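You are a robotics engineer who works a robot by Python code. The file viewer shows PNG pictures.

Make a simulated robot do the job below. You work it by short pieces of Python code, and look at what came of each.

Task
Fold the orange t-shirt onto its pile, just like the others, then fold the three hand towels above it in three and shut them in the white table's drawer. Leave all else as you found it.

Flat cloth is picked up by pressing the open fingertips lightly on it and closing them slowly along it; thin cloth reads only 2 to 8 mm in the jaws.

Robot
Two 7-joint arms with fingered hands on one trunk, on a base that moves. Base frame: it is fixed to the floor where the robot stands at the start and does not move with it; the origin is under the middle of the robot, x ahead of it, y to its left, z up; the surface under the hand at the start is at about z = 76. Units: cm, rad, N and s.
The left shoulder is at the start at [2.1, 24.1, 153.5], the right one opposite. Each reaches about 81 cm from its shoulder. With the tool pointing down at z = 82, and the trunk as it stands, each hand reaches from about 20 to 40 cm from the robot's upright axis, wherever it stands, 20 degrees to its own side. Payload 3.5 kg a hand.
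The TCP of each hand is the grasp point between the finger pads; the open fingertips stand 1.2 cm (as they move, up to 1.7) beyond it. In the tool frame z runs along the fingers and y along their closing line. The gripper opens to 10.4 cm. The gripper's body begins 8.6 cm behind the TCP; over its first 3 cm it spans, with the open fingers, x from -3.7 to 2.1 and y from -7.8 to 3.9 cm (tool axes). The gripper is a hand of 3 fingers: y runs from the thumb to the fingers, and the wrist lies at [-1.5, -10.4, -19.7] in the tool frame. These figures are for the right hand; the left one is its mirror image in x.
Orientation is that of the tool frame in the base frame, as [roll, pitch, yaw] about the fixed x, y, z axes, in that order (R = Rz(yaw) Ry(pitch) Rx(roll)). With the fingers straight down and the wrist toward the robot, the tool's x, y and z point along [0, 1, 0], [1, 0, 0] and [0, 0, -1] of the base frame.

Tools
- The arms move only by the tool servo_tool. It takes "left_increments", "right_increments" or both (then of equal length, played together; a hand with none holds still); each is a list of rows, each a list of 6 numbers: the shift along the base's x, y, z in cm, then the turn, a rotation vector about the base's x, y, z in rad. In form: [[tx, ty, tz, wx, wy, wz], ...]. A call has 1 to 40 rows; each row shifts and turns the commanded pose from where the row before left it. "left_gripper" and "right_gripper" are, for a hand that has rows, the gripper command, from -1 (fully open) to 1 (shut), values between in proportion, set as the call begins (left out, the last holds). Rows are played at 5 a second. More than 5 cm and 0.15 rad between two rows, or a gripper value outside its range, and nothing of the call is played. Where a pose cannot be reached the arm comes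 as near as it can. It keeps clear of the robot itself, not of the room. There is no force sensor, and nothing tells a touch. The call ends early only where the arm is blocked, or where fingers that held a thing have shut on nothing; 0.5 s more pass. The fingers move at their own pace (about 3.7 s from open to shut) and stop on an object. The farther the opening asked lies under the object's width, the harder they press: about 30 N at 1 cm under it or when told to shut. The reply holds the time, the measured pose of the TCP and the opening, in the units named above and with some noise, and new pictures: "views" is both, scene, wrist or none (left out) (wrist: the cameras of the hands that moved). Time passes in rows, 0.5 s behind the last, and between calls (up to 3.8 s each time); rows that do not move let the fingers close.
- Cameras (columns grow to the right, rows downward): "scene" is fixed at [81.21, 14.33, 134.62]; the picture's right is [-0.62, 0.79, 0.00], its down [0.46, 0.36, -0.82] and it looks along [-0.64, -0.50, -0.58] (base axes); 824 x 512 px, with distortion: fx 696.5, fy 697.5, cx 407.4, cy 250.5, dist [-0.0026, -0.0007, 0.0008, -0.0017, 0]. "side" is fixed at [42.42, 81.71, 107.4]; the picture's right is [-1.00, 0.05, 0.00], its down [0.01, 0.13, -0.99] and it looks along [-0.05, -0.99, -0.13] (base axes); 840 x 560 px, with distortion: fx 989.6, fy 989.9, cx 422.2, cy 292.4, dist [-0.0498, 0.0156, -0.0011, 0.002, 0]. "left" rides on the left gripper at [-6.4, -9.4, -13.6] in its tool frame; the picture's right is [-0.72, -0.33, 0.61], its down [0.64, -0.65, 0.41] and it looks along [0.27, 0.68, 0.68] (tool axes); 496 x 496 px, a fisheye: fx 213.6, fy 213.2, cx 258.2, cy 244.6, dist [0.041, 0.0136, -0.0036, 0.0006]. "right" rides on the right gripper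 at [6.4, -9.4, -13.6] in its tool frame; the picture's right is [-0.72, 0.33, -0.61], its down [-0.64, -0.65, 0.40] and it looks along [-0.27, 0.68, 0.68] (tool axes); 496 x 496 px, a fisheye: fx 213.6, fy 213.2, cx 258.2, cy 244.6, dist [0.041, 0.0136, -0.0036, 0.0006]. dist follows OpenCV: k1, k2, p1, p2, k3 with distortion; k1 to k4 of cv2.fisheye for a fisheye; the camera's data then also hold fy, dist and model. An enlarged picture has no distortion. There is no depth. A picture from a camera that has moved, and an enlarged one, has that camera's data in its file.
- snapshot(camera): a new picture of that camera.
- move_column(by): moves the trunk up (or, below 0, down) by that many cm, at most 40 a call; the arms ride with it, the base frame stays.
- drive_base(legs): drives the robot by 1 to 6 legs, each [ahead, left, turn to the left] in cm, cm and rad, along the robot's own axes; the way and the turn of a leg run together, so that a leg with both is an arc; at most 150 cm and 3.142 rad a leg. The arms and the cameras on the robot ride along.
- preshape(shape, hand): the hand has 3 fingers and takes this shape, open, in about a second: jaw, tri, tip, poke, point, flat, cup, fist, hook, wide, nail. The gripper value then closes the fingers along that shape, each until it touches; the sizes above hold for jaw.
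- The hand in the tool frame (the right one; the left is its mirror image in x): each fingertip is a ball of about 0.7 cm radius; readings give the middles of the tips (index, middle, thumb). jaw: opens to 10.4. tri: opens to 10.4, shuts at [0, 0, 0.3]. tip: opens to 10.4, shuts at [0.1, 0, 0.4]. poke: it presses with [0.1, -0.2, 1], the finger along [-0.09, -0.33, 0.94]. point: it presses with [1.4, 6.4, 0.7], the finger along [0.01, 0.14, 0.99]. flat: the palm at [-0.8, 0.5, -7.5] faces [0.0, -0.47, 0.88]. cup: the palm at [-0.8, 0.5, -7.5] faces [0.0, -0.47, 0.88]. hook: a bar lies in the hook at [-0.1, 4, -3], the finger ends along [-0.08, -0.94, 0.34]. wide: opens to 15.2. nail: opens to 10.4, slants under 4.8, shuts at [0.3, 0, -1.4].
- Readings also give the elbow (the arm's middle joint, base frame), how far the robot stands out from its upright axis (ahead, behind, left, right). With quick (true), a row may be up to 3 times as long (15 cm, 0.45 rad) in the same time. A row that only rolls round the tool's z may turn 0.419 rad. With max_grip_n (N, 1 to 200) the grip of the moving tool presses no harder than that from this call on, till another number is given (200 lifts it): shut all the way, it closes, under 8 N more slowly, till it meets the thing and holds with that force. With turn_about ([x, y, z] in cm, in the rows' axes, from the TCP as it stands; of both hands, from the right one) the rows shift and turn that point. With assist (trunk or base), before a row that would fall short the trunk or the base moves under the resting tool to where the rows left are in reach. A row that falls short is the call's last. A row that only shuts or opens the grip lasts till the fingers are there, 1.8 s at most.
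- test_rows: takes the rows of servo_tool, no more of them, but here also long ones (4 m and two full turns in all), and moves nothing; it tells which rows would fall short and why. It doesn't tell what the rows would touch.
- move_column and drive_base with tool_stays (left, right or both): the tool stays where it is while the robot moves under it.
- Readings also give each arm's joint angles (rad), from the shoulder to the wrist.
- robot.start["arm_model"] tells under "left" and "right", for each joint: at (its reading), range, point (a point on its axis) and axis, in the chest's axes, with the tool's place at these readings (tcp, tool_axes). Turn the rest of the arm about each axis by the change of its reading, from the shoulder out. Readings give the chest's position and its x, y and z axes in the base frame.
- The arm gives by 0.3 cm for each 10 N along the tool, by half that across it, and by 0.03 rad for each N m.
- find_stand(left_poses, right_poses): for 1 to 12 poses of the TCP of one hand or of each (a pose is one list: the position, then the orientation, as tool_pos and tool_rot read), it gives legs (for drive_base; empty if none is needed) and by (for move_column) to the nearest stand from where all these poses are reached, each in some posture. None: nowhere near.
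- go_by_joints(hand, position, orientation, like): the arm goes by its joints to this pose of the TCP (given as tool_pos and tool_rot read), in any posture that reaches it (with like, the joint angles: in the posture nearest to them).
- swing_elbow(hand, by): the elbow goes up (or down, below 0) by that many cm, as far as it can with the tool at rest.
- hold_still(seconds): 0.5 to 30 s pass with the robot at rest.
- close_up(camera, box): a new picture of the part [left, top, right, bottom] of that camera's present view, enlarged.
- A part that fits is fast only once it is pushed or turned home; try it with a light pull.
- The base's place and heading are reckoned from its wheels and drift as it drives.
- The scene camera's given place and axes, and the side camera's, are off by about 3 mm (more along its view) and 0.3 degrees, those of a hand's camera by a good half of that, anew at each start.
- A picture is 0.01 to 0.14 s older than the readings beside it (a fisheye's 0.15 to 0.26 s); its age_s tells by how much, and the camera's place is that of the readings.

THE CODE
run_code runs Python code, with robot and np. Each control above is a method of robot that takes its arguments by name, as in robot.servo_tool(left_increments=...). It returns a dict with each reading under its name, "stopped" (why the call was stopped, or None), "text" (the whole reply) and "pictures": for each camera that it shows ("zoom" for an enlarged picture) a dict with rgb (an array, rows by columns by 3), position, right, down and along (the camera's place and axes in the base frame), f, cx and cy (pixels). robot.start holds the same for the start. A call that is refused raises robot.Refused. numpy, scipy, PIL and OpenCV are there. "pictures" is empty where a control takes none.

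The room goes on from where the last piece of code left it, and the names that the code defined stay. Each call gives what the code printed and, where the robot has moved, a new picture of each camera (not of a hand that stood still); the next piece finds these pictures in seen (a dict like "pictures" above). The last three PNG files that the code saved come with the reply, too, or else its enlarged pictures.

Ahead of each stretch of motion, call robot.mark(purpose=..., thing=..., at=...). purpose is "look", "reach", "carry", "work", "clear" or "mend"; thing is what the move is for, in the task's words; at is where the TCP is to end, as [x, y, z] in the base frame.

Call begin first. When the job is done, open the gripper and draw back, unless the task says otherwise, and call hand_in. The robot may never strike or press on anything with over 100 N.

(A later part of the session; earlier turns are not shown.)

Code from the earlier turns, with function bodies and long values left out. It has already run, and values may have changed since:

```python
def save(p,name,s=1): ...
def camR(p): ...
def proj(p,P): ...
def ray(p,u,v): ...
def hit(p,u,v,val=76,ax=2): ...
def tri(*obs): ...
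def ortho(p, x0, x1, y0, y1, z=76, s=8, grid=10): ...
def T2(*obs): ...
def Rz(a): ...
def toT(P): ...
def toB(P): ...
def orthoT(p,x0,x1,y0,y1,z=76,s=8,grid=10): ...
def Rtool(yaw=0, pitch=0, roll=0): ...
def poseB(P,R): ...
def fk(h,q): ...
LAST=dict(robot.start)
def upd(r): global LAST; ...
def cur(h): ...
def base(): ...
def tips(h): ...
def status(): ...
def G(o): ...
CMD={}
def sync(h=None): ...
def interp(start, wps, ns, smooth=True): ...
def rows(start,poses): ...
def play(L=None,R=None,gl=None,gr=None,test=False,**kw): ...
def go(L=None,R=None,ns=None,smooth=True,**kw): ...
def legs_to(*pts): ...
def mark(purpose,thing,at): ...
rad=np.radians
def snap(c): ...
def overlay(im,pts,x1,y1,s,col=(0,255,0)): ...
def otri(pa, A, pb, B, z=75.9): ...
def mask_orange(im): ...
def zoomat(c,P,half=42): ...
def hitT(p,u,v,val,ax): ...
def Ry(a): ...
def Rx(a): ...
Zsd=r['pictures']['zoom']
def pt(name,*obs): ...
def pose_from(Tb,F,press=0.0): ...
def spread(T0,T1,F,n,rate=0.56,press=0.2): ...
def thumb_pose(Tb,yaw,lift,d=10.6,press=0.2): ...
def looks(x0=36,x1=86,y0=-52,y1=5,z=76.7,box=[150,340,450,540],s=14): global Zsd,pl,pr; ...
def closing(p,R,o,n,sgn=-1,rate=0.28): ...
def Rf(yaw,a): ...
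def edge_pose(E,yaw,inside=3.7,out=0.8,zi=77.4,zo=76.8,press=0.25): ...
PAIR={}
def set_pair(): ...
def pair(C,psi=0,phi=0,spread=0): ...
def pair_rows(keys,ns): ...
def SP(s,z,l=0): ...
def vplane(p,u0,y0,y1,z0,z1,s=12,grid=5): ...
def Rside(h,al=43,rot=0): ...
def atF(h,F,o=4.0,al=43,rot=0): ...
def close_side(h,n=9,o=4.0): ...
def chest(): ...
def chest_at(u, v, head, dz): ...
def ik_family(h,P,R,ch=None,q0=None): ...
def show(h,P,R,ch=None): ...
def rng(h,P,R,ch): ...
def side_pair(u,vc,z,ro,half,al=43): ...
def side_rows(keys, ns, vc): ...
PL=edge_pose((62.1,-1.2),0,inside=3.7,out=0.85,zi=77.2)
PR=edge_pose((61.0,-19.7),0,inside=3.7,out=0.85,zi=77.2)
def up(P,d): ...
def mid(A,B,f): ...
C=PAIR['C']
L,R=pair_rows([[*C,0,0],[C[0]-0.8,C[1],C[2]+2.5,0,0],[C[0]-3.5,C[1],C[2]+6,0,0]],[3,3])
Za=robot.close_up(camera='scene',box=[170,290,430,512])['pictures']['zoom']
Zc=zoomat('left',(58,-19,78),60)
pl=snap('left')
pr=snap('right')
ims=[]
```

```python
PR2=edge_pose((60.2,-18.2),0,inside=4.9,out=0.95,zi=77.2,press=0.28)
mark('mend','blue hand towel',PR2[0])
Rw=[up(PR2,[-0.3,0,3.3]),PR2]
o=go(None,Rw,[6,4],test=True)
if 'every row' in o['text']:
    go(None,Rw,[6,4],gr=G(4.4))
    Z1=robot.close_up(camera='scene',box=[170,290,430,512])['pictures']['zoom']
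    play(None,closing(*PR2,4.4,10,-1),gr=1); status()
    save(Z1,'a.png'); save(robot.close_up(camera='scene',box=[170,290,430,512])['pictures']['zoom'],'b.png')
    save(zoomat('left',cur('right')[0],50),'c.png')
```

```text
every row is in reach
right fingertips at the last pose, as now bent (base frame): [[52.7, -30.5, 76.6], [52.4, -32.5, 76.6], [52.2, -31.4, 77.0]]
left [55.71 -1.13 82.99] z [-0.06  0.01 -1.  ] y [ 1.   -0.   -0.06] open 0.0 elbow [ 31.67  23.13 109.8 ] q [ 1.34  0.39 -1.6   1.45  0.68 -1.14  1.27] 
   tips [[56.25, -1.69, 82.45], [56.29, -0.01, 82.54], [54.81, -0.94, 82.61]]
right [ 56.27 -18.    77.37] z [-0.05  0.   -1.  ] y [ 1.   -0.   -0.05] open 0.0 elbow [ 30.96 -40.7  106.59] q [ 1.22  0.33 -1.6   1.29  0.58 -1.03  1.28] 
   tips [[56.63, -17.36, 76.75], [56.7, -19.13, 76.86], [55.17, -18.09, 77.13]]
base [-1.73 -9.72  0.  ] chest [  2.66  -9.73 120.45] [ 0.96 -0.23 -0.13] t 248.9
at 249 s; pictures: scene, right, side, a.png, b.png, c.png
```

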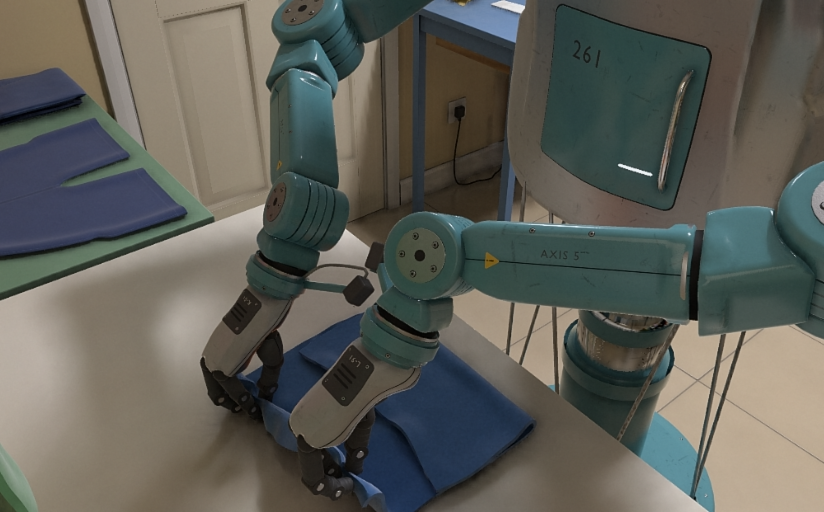

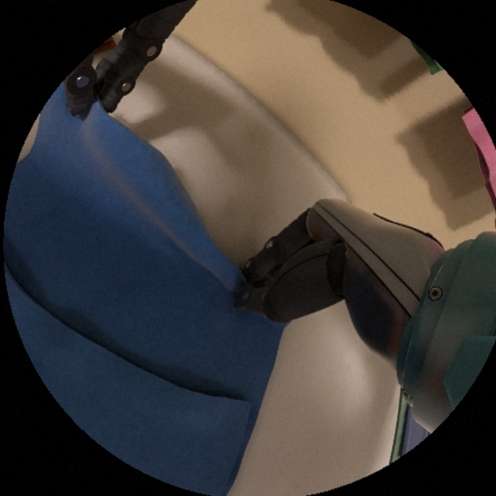

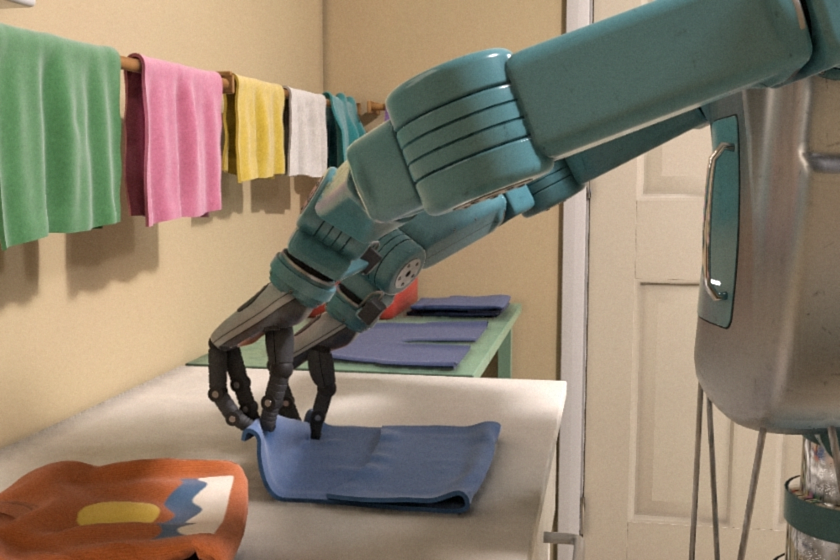

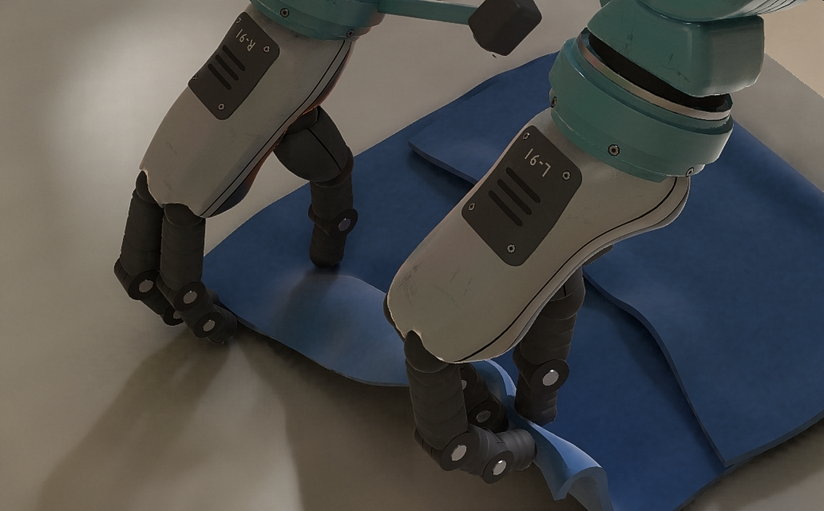

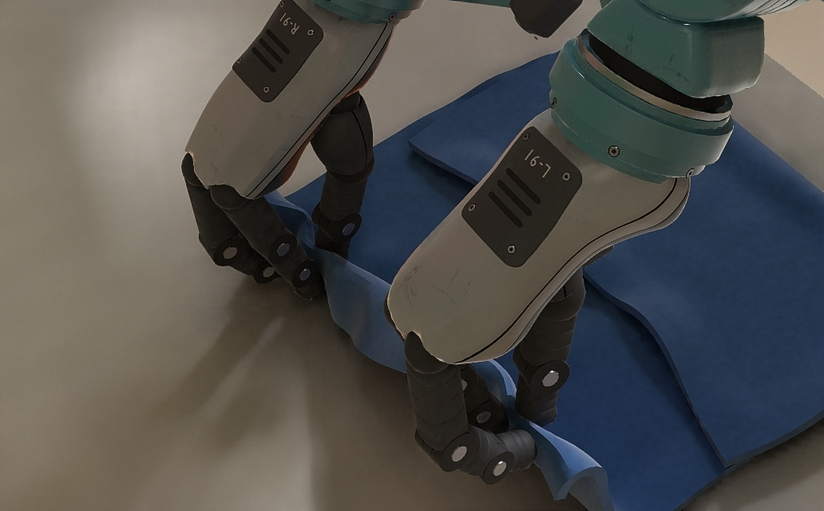

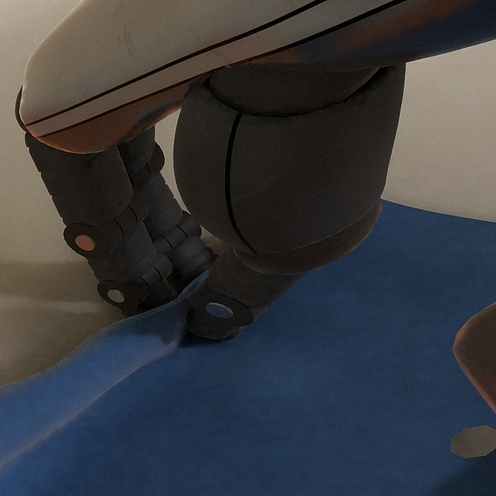

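```python
def tilt(R,a): return Ry(rad(-a))@R
RL=PL[1];RR=PR2[1]
Lw=[((54.5,-1.1,84),RL),((51,-1.0,86),tilt(RL,5)),((45.5,-1.0,86.5),tilt(RL,12)),((40,-1.0,84),tilt(RL,20))]
Rw=[((54.2,-19.2,83),RR),((51,-19.6,85.5),tilt(RR,5)),((46,-19.7,86),tilt(RR,12)),((40.8,-19.7,83.7),tilt(RR,20))]
o=go(Lw+[((36.2,-1,80),tilt(RL,24))],Rw+[((37,-19.7,80),tilt(RR,24))],[5,3,4,4,4],test=True)
if 'every row' in o['text']:
    mark('work','blue hand towel',(36.6,-10.4,80))
    go(Lw,Rw,[5,3,4,4]); status()
    looks(25,65,-30,10,z=77,box=[220,340,540,560],s=16)
```

```text
every row is in reach
left fingertips at the last pose, as now bent (base frame): [[35.6, -10.2, 79.6], [35.9, -8.5, 79.7], [34.3, -9.1, 79.2]]
right fingertips at the last pose, as now bent (base frame): [[32.1, -27.2, 79.6], [31.8, -28.9, 79.6], [30.5, -27.6, 79.2]]
left [39.94 -1.01 83.9 ] z [ 0.29 -0.   -0.96] y [0.96 0.   0.29] open 0.0 elbow [ 27.59  27.71 105.6 ] q [ 1.16  0.55 -1.85  2.2  -0.05 -1.64  1.8 ] 
   tips [[40.74, -1.77, 83.6], [40.64, 0.11, 83.67], [39.28, -1.04, 83.31]]
right [ 40.77 -19.6   83.68] z [ 0.29 -0.   -0.96] y [ 0.96 -0.    0.29] open 0.0 elbow [ 26.44 -48.47 105.  ] q [ 1.11  0.6  -1.79  2.19 -0.08 -1.6   1.76] 
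   tips [[41.29, -18.95, 83.35], [41.33, -20.85, 83.39], [39.94, -19.8, 83.07]]
base [-1.73 -9.72  0.  ] chest [  2.71  -9.74 120.43] [ 0.96 -0.23 -0.13] t 252.6
at 253 s; pictures: scene, right, left, side, a.png, b.png, c.png
```

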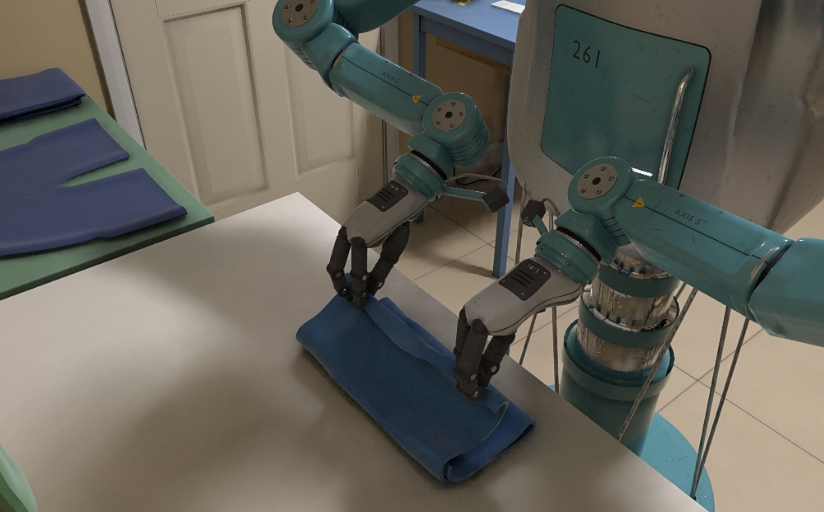

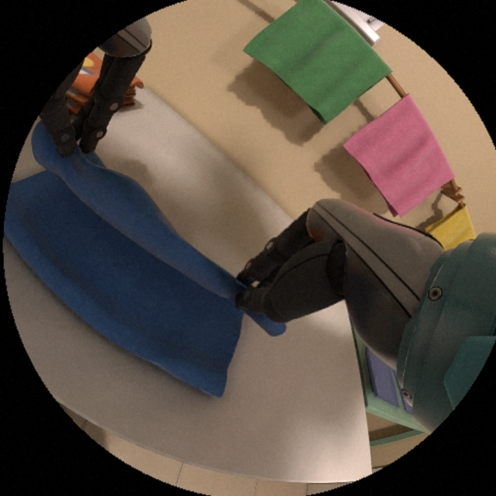

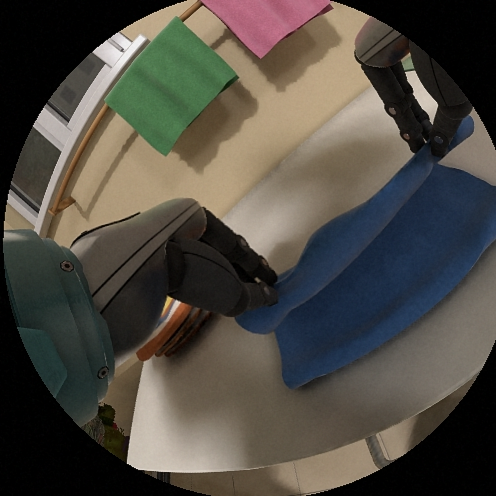

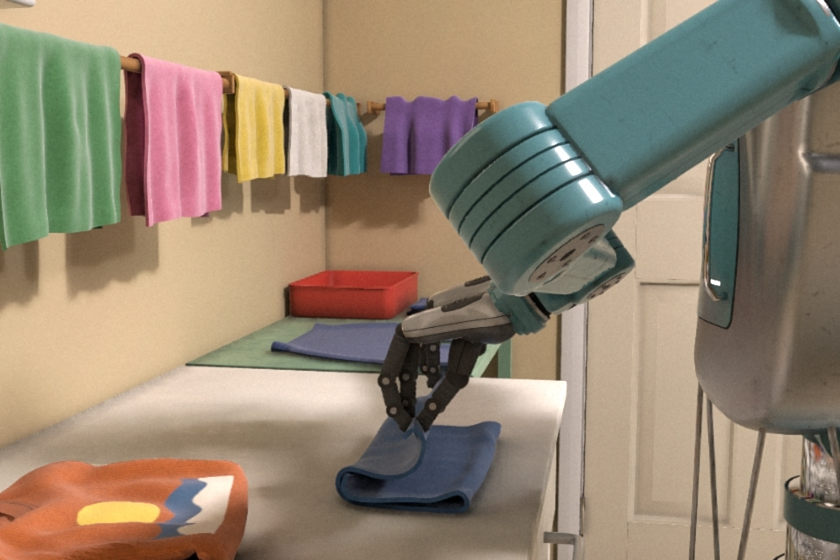

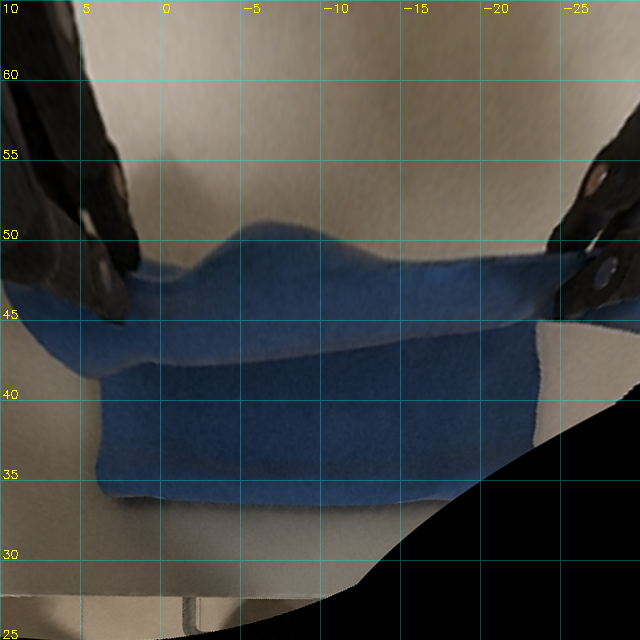

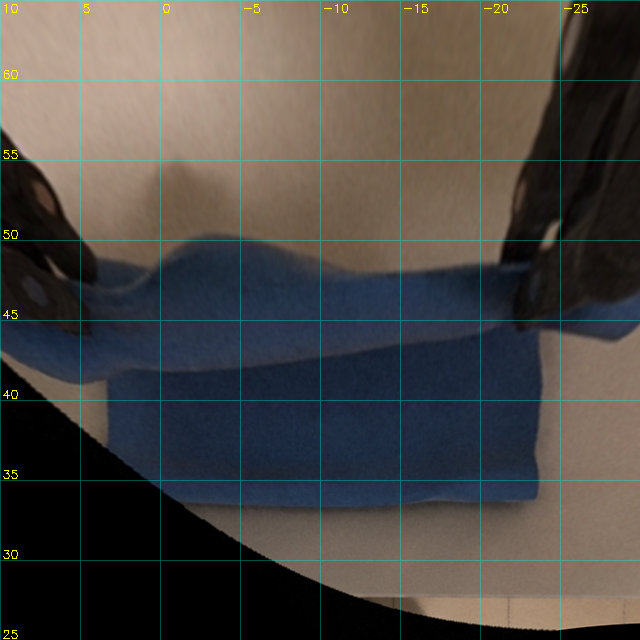

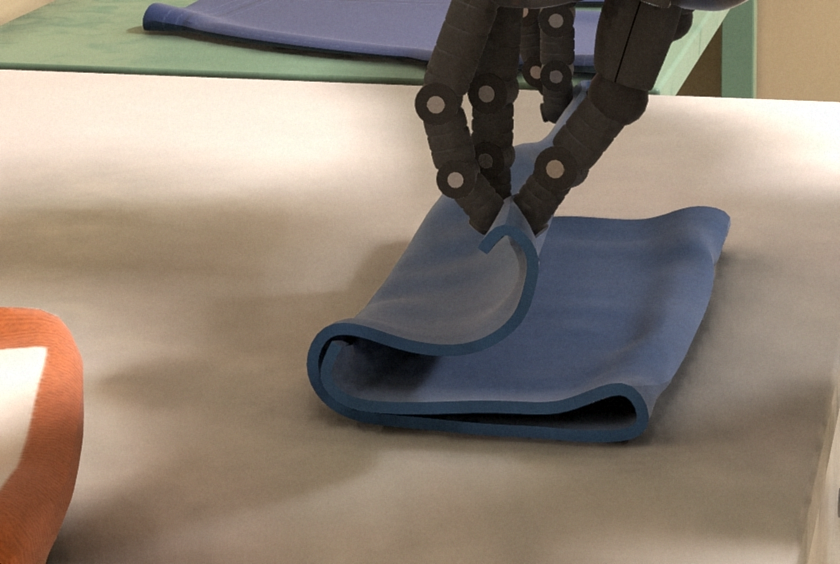

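```python
def prof(Z,px,v):
    P=np.array([hitT(Z,a,b,v,1) for a,b in px]); s=np.concatenate([[0],np.cumsum(np.linalg.norm(np.diff(P,axis=0),axis=1))])
    for p,x in zip(P,s): print(p.round(1),round(x,1))
prof(Zsd,[(645,415),(625,434),(500,428),(380,420),(340,408),(315,375),(322,340),(350,330),(400,343),(450,350),(500,335),(528,300),(532,260),(510,232),(482,248)],3)
p=seen['scene']
Zs=robot.close_up(camera='scene',box=[270,260,570,500])['pictures']['zoom']; save(Zs,'a.png')
save(orthoT(Zs,28,55,-30,10,z=77.5,s=20,grid=5),'b.png')
```

```text
[33.8  3.  77. ] 0.0
[34.5  3.  76.2] 1.0
[39.1  3.  76.2] 5.6
[43.6  3.  76.2] 10.1
[45.1  3.  76.5] 11.6
[46.   3.  77.7] 13.2
[45.7  3.  79.1] 14.5
[44.7  3.  79.5] 15.7
[42.8  3.  79.1] 17.6
[40.9  3.  79. ] 19.4
[39.1  3.  79.6] 21.4
[38.1  3.  81. ] 23.1
[37.9  3.  82.5] 24.6
[38.7  3.  83.5] 25.9
[39.8  3.  82.8] 27.1
at 253 s; pictures: a.png, b.png
```

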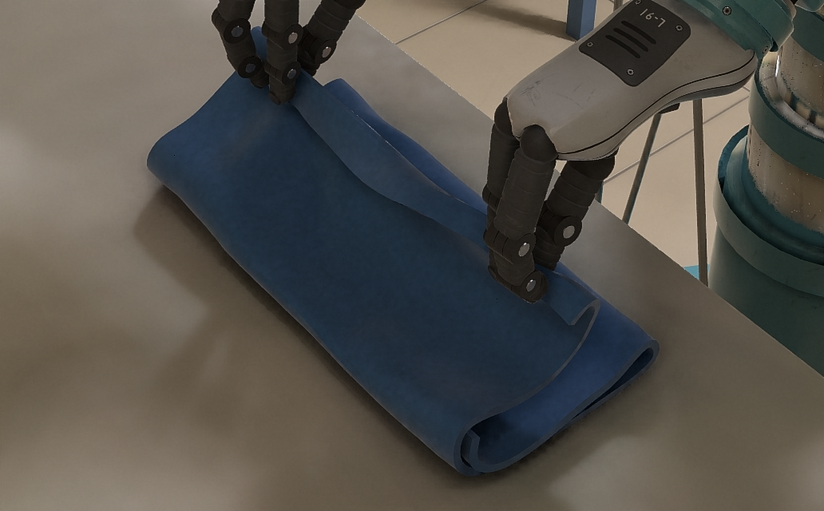

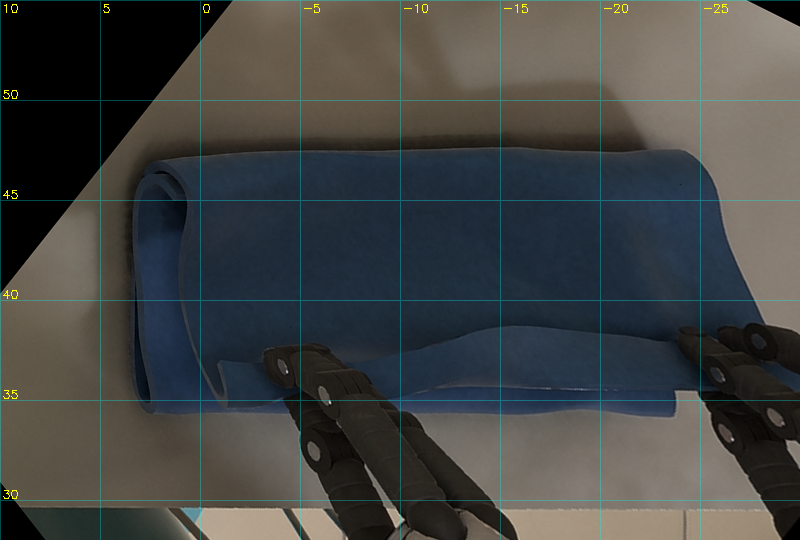

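```python
Lw=[((39.7,-1.0,81.6),tilt(RL,22)),((36.8,-1.0,79.9),tilt(RL,24))]
Rw=[((40.2,-19.7,81.6),tilt(RR,22)),((37.0,-19.7,79.9),tilt(RR,24))]
go(Lw,Rw,[3,4])
Z1=robot.close_up(camera='side',box=[260,340,580,560])['pictures']['zoom']; save(Z1,'d.png')
mark('clear','blue hand towel',(34,-10.4,85))
Lw=[((36.0,-1.0,79.9),tilt(RL,23)),((33.6,-1.0,80.3),tilt(RL,14)),((33.5,-1.0,85),tilt(RL,6))]
Rw=[((36.2,-19.7,79.9),tilt(RR,23)),((33.6,-19.7,80.3),tilt(RR,14)),((33.5,-19.7,85),tilt(RR,6))]
o=go(Lw,Rw,[4,4,3],test=True)
if 'every row' in o['text']:
    go(Lw,Rw,[4,4,3],gl=G(2.4),gr=G(2.4)); status()
Z2=robot.close_up(camera='side',box=[260,340,580,560])['pictures']['zoom']
save(Z1,'a.png'); save(Z2,'b.png')
Zs=robot.close_up(camera='scene',box=[270,260,570,500])['pictures']['zoom']; save(Zs,'c.png')
```

```text
every row is in reach
left fingertips at the last pose, as now bent (base frame): [[32.9, -9.6, 84.4], [33.2, -7.9, 84.5], [31.6, -8.6, 84.4]]
right fingertips at the last pose, as now bent (base frame): [[28.6, -26.4, 84.4], [28.2, -28.3, 84.4], [27.0, -26.9, 84.6]]
left [33.48 -0.91 84.83] z [ 0.04  0.   -1.  ] y [ 1.   -0.    0.04] open 2.54 elbow [ 27.31  28.05 105.4 ] q [ 1.14  0.56 -1.75  2.36  0.23 -1.75  1.76] 
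   tips [[35.41, -1.55, 84.53], [35.29, 0.19, 84.52], [31.45, -0.86, 84.36]]
right [ 33.45 -19.63  84.92] z [ 0.05 -0.   -1.  ] y [1.   0.   0.05] open 2.41 elbow [ 26.13 -48.85 104.7 ] q [ 1.09  0.62 -1.71  2.39  0.18 -1.75  1.72] 
   tips [[35.31, -19.05, 84.66], [35.41, -20.78, 84.64], [31.51, -19.64, 84.52]]
base [-1.73 -9.72  0.  ] chest [  2.72  -9.73 120.4 ] [ 0.96 -0.23 -0.13] t 257.2
at 257 s; pictures: scene, right, left, side, a.png, b.png, c.png
```

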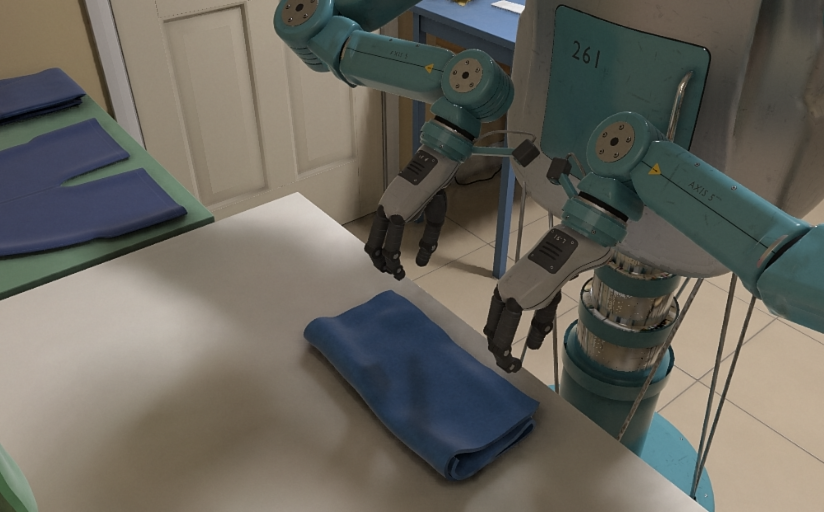

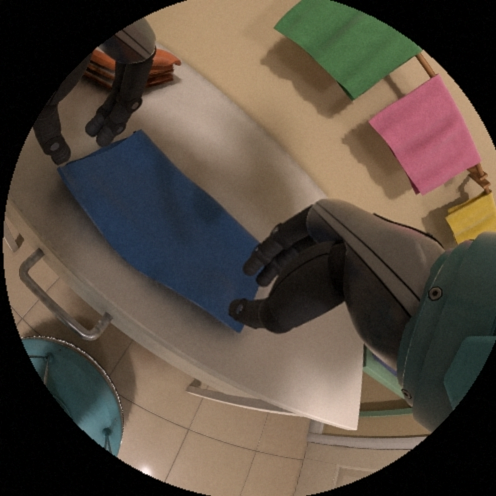

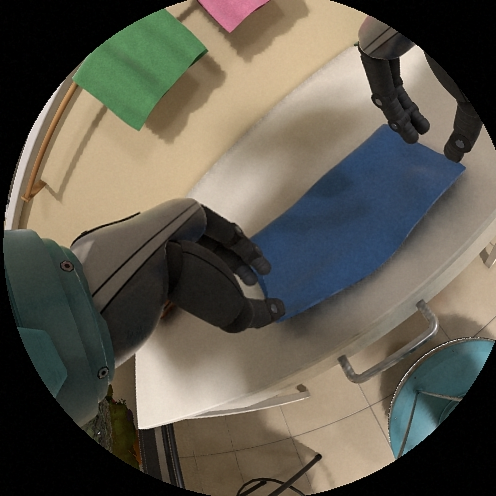

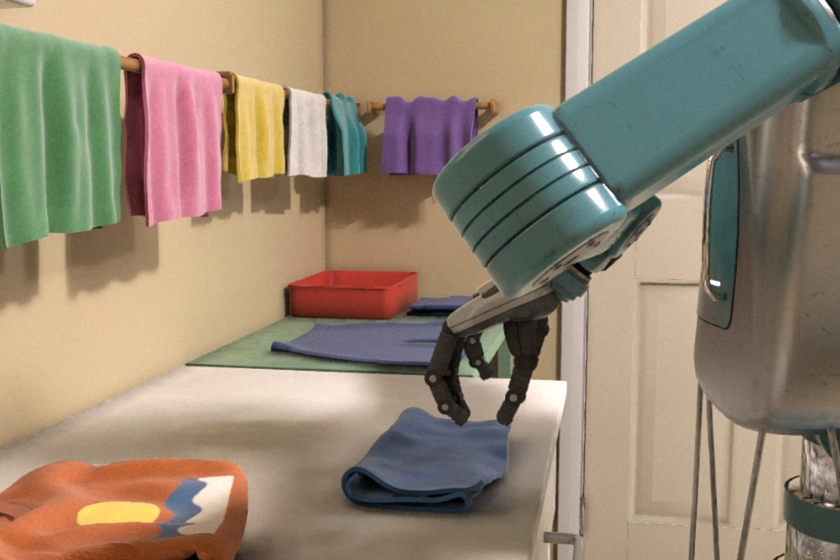

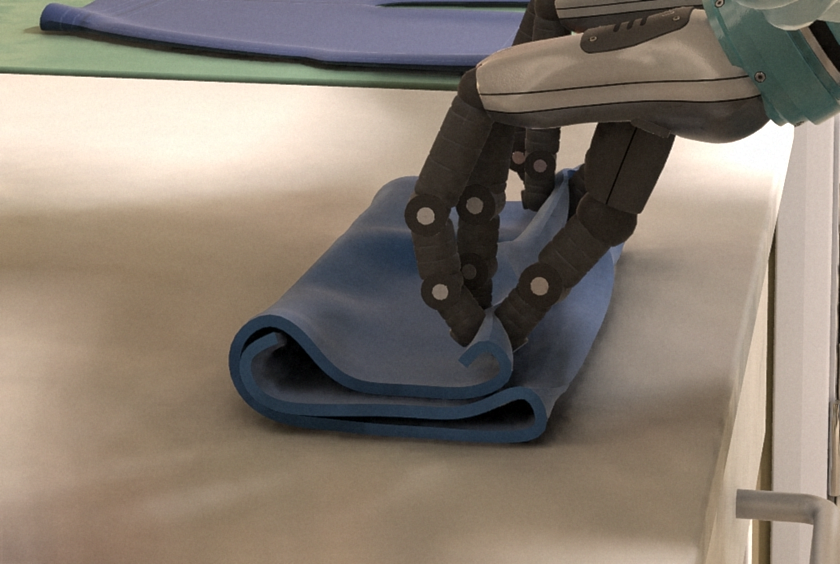

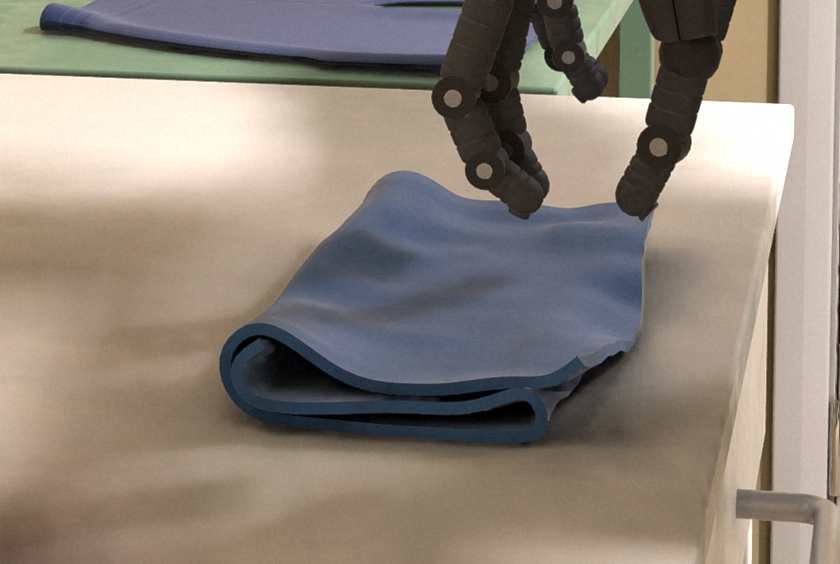

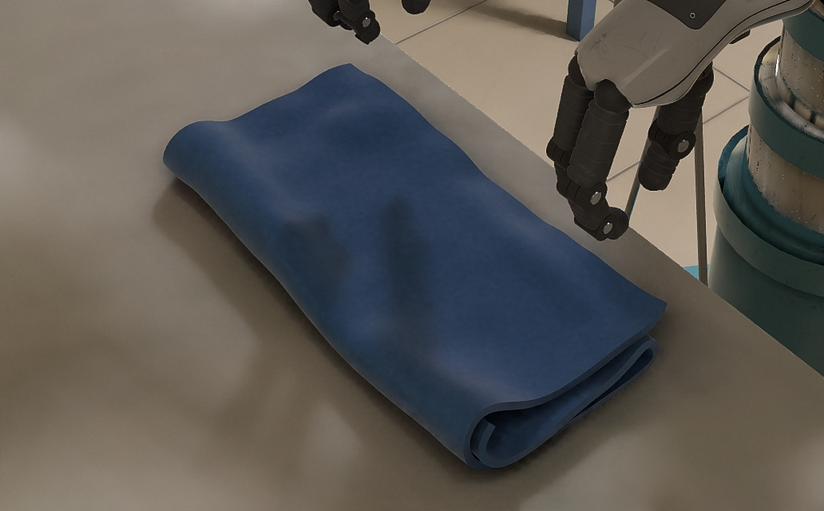

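```python
Zl=zoomat('left',(79,-7,110),62); Zr=zoomat('right',(79,-7,110),62)
save(np.hstack([vplane(Zl,78.5,-26,12,95,125,s=16),vplane(Zr,78.5,-26,12,95,125,s=16)]),'a.png')
Hl=zoomat('left',(25,-6,69.5),62); Hr=zoomat('right',(25,-6,69.5),62)
save(np.hstack([Hl['rgb'],Hr['rgb']]),'b.png')
save(np.hstack([Zl['rgb'],Zr['rgb']]),'c.png')
```

```text
at 257 s; pictures: a.png, b.png, c.png
```

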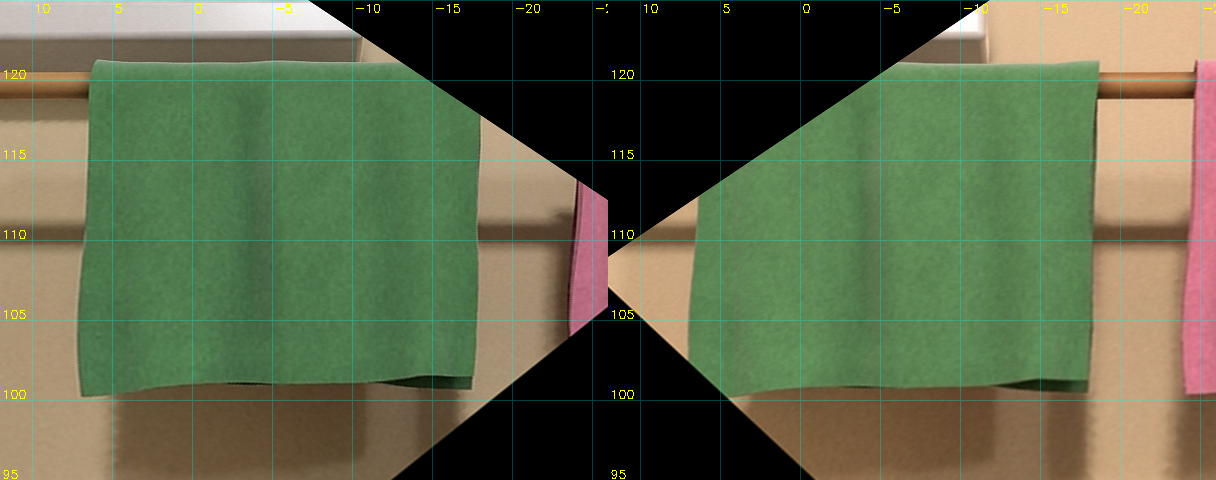

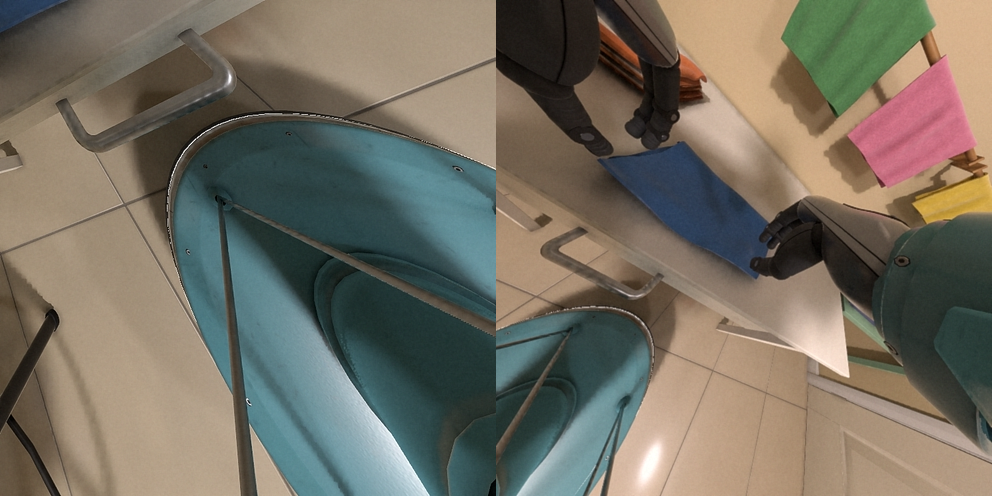

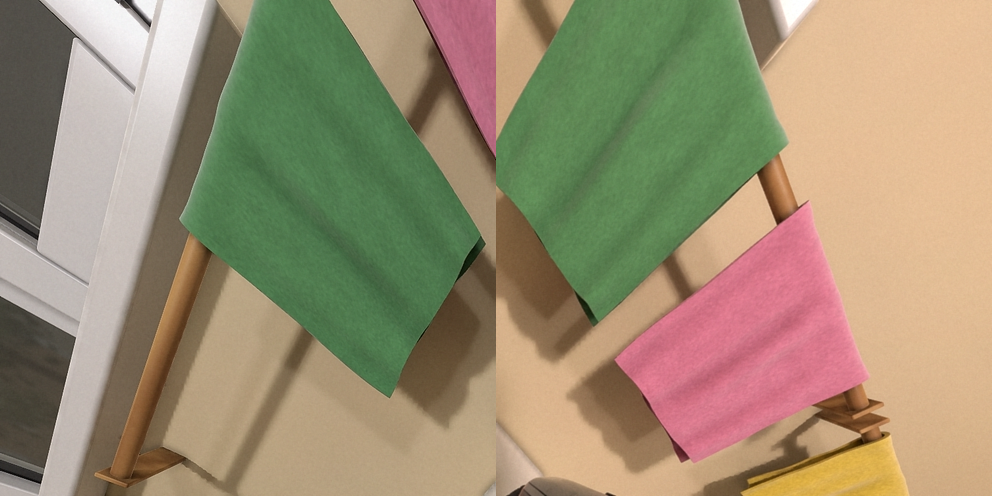

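```python
pt('L foot',(Hl,63,103,1),(Hr,86,231,1)); pt('L corner',(Hl,88,143,1),(Hr,51,250,1)); pt('R corner',(Hl,226,80,1),(Hr,141,294,1)); pt('R foot',(Hl,187,35,1),(Hr,163,277,1))
for ub in (-1.7,1.5):
  ch=chest_at(ub,-7.5,0,-33)
  for F in [(79.8,7.8,113.5),(79.8,4.3,102.7)]:
    P=atF('left',F); d,res=ik_family('left',P[0],P[1],ch)
    best=max(res,key=lambda r:r[3]) if res else None
    print(ub,F,round(d,1),None if best is None else (best[0],best[1].round(2),round(best[3],2)))
  for k in [(62,118,0,10),(60,121,10,10),(56,121,10,10),(52,121,0,10)]:
    a,b=side_pair(k[0],-6,*k[1:]); d,res=ik_family('left',a[0],a[1],ch)
    print(k,round(d,1),[(r[0],round(r[3],2)) for r in res])
```

```text
L foot [28.25  1.47 66.64] [0.12, 0.12]
L corner [24.66  1.4  66.39] [0.18, 0.18]
R corner [ 24.5 -10.9  67.2] [0.03, 0.03]
R foot [ 27.97 -11.46  66.95] [0.18, 0.18]
-1.7 (79.8, 7.8, 113.5) 52.1 (40, array([ 1.12,  0.26, -0.67,  1.13, -0.2 , -0.47,  2.43]), 0.57)
-1.7 (79.8, 4.3, 102.7) 55.3 (0, array([ 0.93, -0.12, -0.09,  0.85, -0.48, -0.1 ,  2.03]), 0.28)
(62, 118, 0, 10) 36.4 [(120, -0.67), (100, -0.34), (80, -0.01), (60, 0.33), (40, 0.52), (20, 0.52), (0, 0.29), (-20, 0.01)]
(60, 121, 10, 10) 34.5 [(120, -0.51), (100, -0.18), (80, 0.14), (60, 0.44), (40, 0.44), (20, 0.44), (0, 0.26), (-20, -0.03)]
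(56, 121, 10, 10) 30.6 [(120, -0.53), (100, -0.21), (80, 0.11), (60, 0.27), (40, 0.27), (20, 0.27), (0, 0.25), (-20, -0.05)]
(52, 121, 0, 10) 26.5 [(120, -0.62), (100, -0.28), (80, 0.05), (60, 0.11), (40, 0.11), (20, 0.11), (0, 0.11), (-20, -0.04)]
1.5 (79.8, 7.8, 113.5) 49.0 (40, array([ 1.03,  0.32, -0.65,  1.35, -0.19, -0.58,  2.41]), 0.6)
1.5 (79.8, 4.3, 102.7) 52.3 (20, array([ 0.83,  0.06, -0.42,  1.11, -0.64, -0.3 ,  2.49]), 0.46)
(62, 118, 0, 10) 33.3 [(120, -0.66), (100, -0.33), (80, -0.0), (60, 0.34), (40, 0.39), (20, 0.39), (0, 0.29), (-20, -0.0)]
(60, 121, 10, 10) 31.4 [(120, -0.53), (100, -0.2), (80, 0.12), (60, 0.31), (40, 0.31), (20, 0.31), (0, 0.25), (-20, -0.05)]
(56, 121, 10, 10) 27.5 [(120, -0.55), (100, -0.23), (80, 0.1), (60, 0.15), (40, 0.15), (20, 0.15), (0, 0.15), (-20, -0.07)]
(52, 121, 0, 10) 23.4 [(120, -0.62), (100, -0.28), (80, -0.0), (60, -0.0), (40, -0.0), (20, -0.0), (0, -0.0), (-20, -0.05)]
at 257 s; pictures: none, as the robot has not moved
```

```python
HL=atF('left',(74,8.6,113.5)); HR=atF('right',(74,-20.2,113.5))
Lw=[((43,0.5,95),mid(CMD['left'][1],HL[1],.3)),((58,4,108),mid(CMD['left'][1],HL[1],.75)),HL]
Rw=[((43,-20,95),mid(CMD['right'][1],HR[1],.3)),((58,-19.5,108),mid(CMD['right'][1],HR[1],.75)),HR]
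o=go(Lw,Rw,[5,6,6],test=True)
if 'every row' in o['text']:
    mark('reach','green hand towel',(77.5,-5.7,103))
    go(Lw,Rw,[5,6,6],gl=G(4),gr=G(4)); status()
    pl=snap('left');pr=snap('right')
    Zl=zoomat('left',(79,6.7,110),75); Zr=zoomat('right',(79,-18,110),75)
    save(np.hstack([Zl['rgb'],Zr['rgb']]),'a.png')
    save(np.hstack([vplane(pl,78.5,-28,14,95,125,s=15),vplane(pr,78.5,-28,14,95,125,s=15)]),'b.png')
```

```text
every row is in reach
left fingertips at the last pose, as now bent (base frame): [[73.3, -9.3, 114.0], [73.3, -9.3, 112.3], [69.9, -11.5, 113.4]]
right fingertips at the last pose, as now bent (base frame): [[66.8, -36.1, 114.0], [66.8, -36.1, 112.3], [64.8, -32.8, 113.4]]
left [ 71.82   6.86 113.35] z [ 0.73 -0.68  0.  ] y [ 0.68  0.73 -0.  ] open 3.94 elbow [ 27.47  27.37 105.2 ] q [ 1.04  0.52 -0.8   1.5  -0.17 -0.62  2.62] 
   tips [[73.96, 8.57, 113.93], [74.03, 8.55, 112.23], [70.11, 4.63, 113.34]]
right [ 71.81 -18.48 113.38] z [ 0.73  0.68 -0.  ] y [ 0.68 -0.73 -0.  ] open 3.92 elbow [ 29.37 -41.39 104.3 ] q [ 1.06  0.32 -0.82  1.45 -0.29 -0.73  2.61] 
   tips [[73.92, -20.18, 114.0], [73.98, -20.2, 112.26], [70.04, -16.21, 113.35]]
base [-1.73 -9.72  0.  ] chest [  2.66  -9.76 120.46] [ 0.96 -0.23 -0.13] t 261.0
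at 261 s; pictures: scene, right, left, side, a.png, b.png
```

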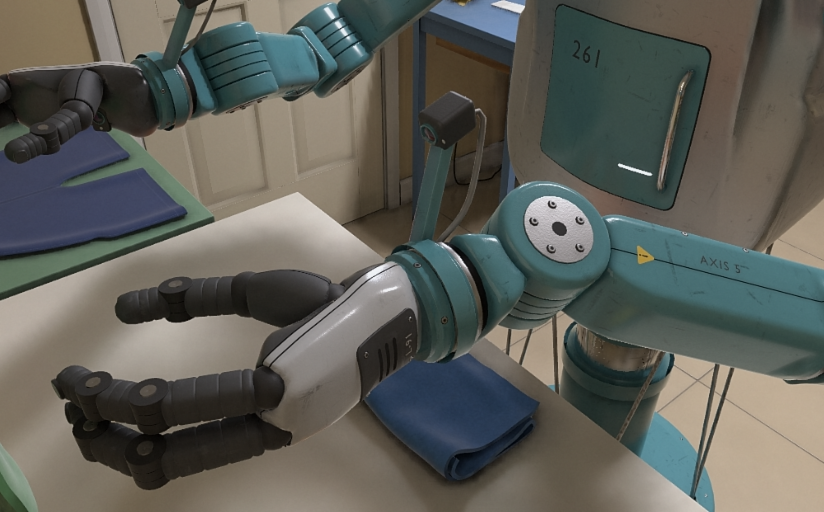

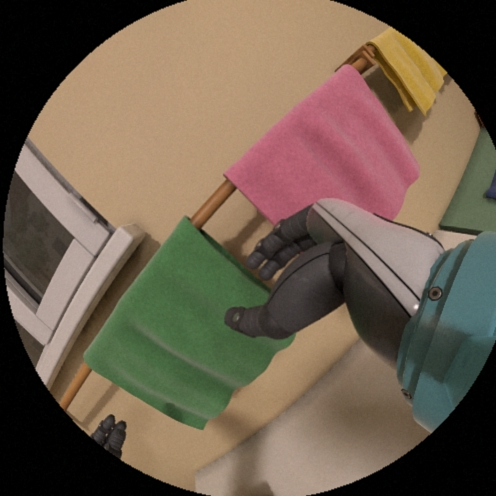

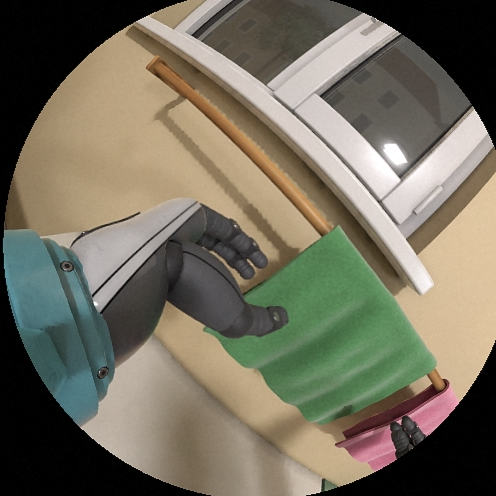

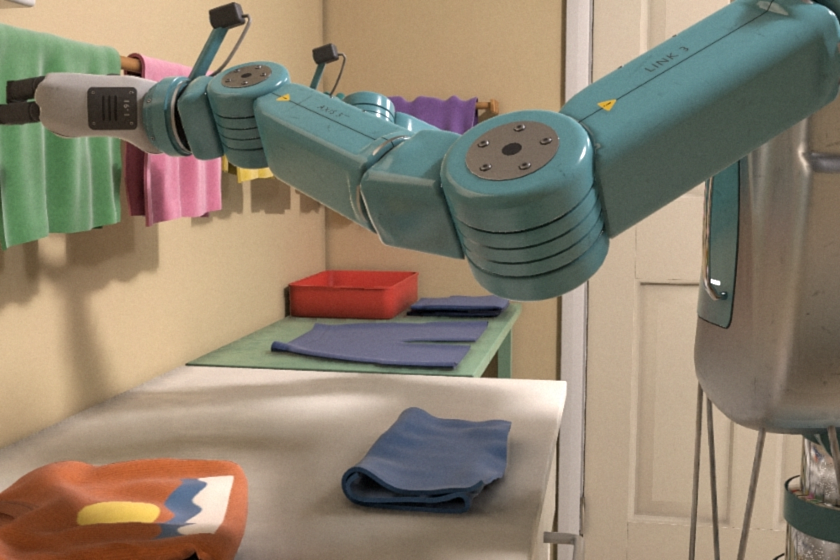

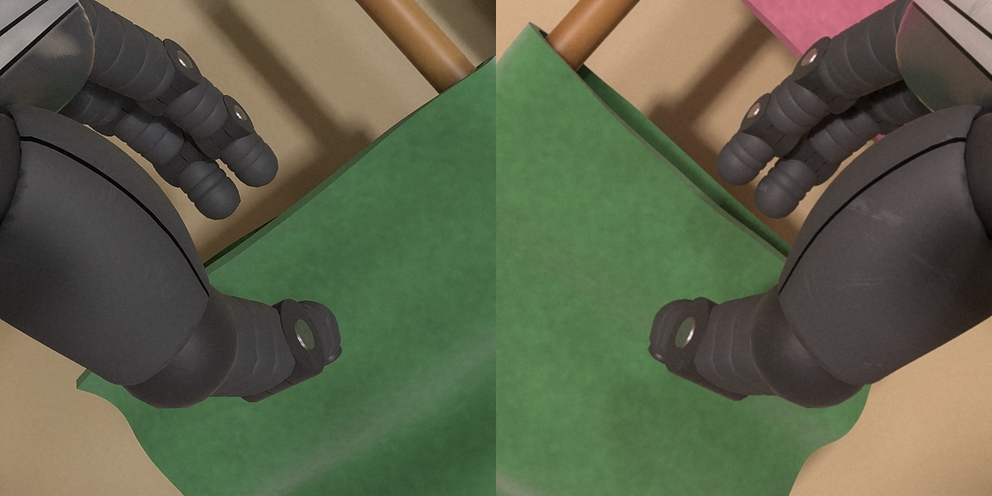

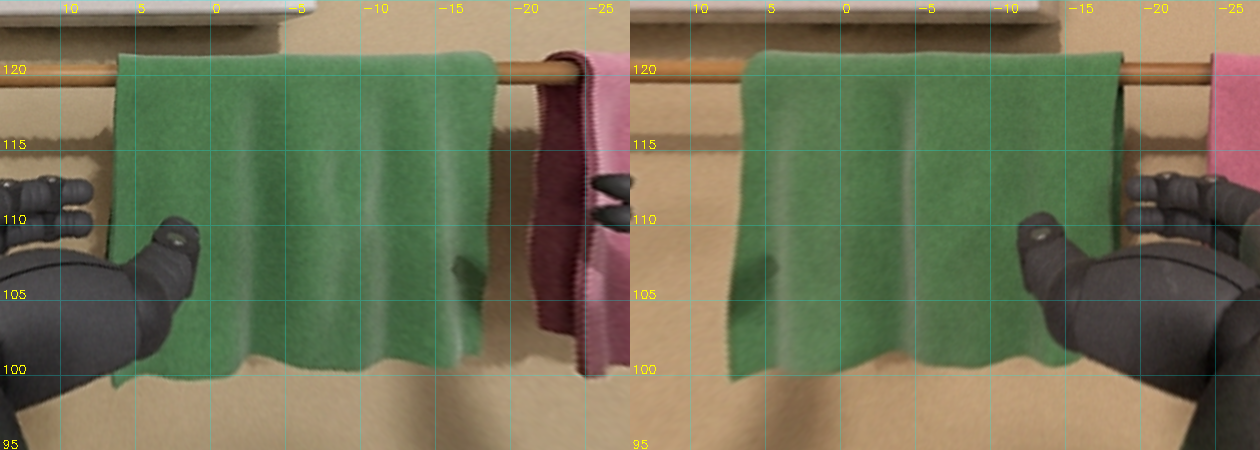

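```python
Lw=[atF('left',(78.3,8.1,115.3)),atF('left',(79.6,7.6,115.8)),atF('left',(79.65,4.0,115.5))]
Rw=[atF('right',(78.3,-19.9,115.3)),atF('right',(79.6,-19.5,115.8)),atF('right',(79.65,-15.7,115.5))]
o=go(Lw,Rw,[3,2,4],test=True)
if 'every row' in o['text']:
    go(Lw,Rw,[3,2,4]); status()
    Zl=zoomat('left',cur('left')[0],70); Zr=zoomat('right',cur('right')[0],70)
    save(np.hstack([Zl['rgb'],Zr['rgb']]),'a.png')
    pl=snap('left');pr=snap('right')
    save(np.hstack([vplane(pl,78.3,-28,14,95,125,s=15),vplane(pr,78.3,-28,14,95,125,s=15)]),'b.png')
```

```text
every row is in reach
left fingertips at the last pose, as now bent (base frame): [[78.3, -14.7, 116.0], [78.3, -14.7, 114.3], [73.7, -17.6, 115.4]]
right fingertips at the last pose, as now bent (base frame): [[73.8, -33.8, 116.0], [73.8, -33.8, 114.3], [71.0, -29.0, 115.4]]
left [ 77.5    2.29 115.4 ] z [ 0.73 -0.68 -0.  ] y [ 0.68  0.73 -0.  ] open 3.94 elbow [ 31.63  20.76 108.2 ] q [ 1.22  0.28 -0.82  1.13 -0.21 -0.53  2.59] 
   tips [[79.62, 4.02, 115.98], [79.69, 3.99, 114.28], [75.78, 0.06, 115.4]]
right [ 77.46 -13.89 115.4 ] z [ 0.73  0.68 -0.  ] y [ 0.68 -0.73 -0.  ] open 3.92 elbow [ 32.62 -34.33 108.6 ] q [ 1.24  0.09 -0.81  1.02 -0.36 -0.58  2.64] 
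   tips [[79.58, -15.59, 116.02], [79.63, -15.61, 114.28], [75.7, -11.62, 115.37]]
base [-1.73 -9.72  0.  ] chest [  2.68  -9.74 120.53] [ 0.96 -0.23 -0.13] t 263.2
at 265 s; pictures: scene, right, left, side, a.png, b.png
```

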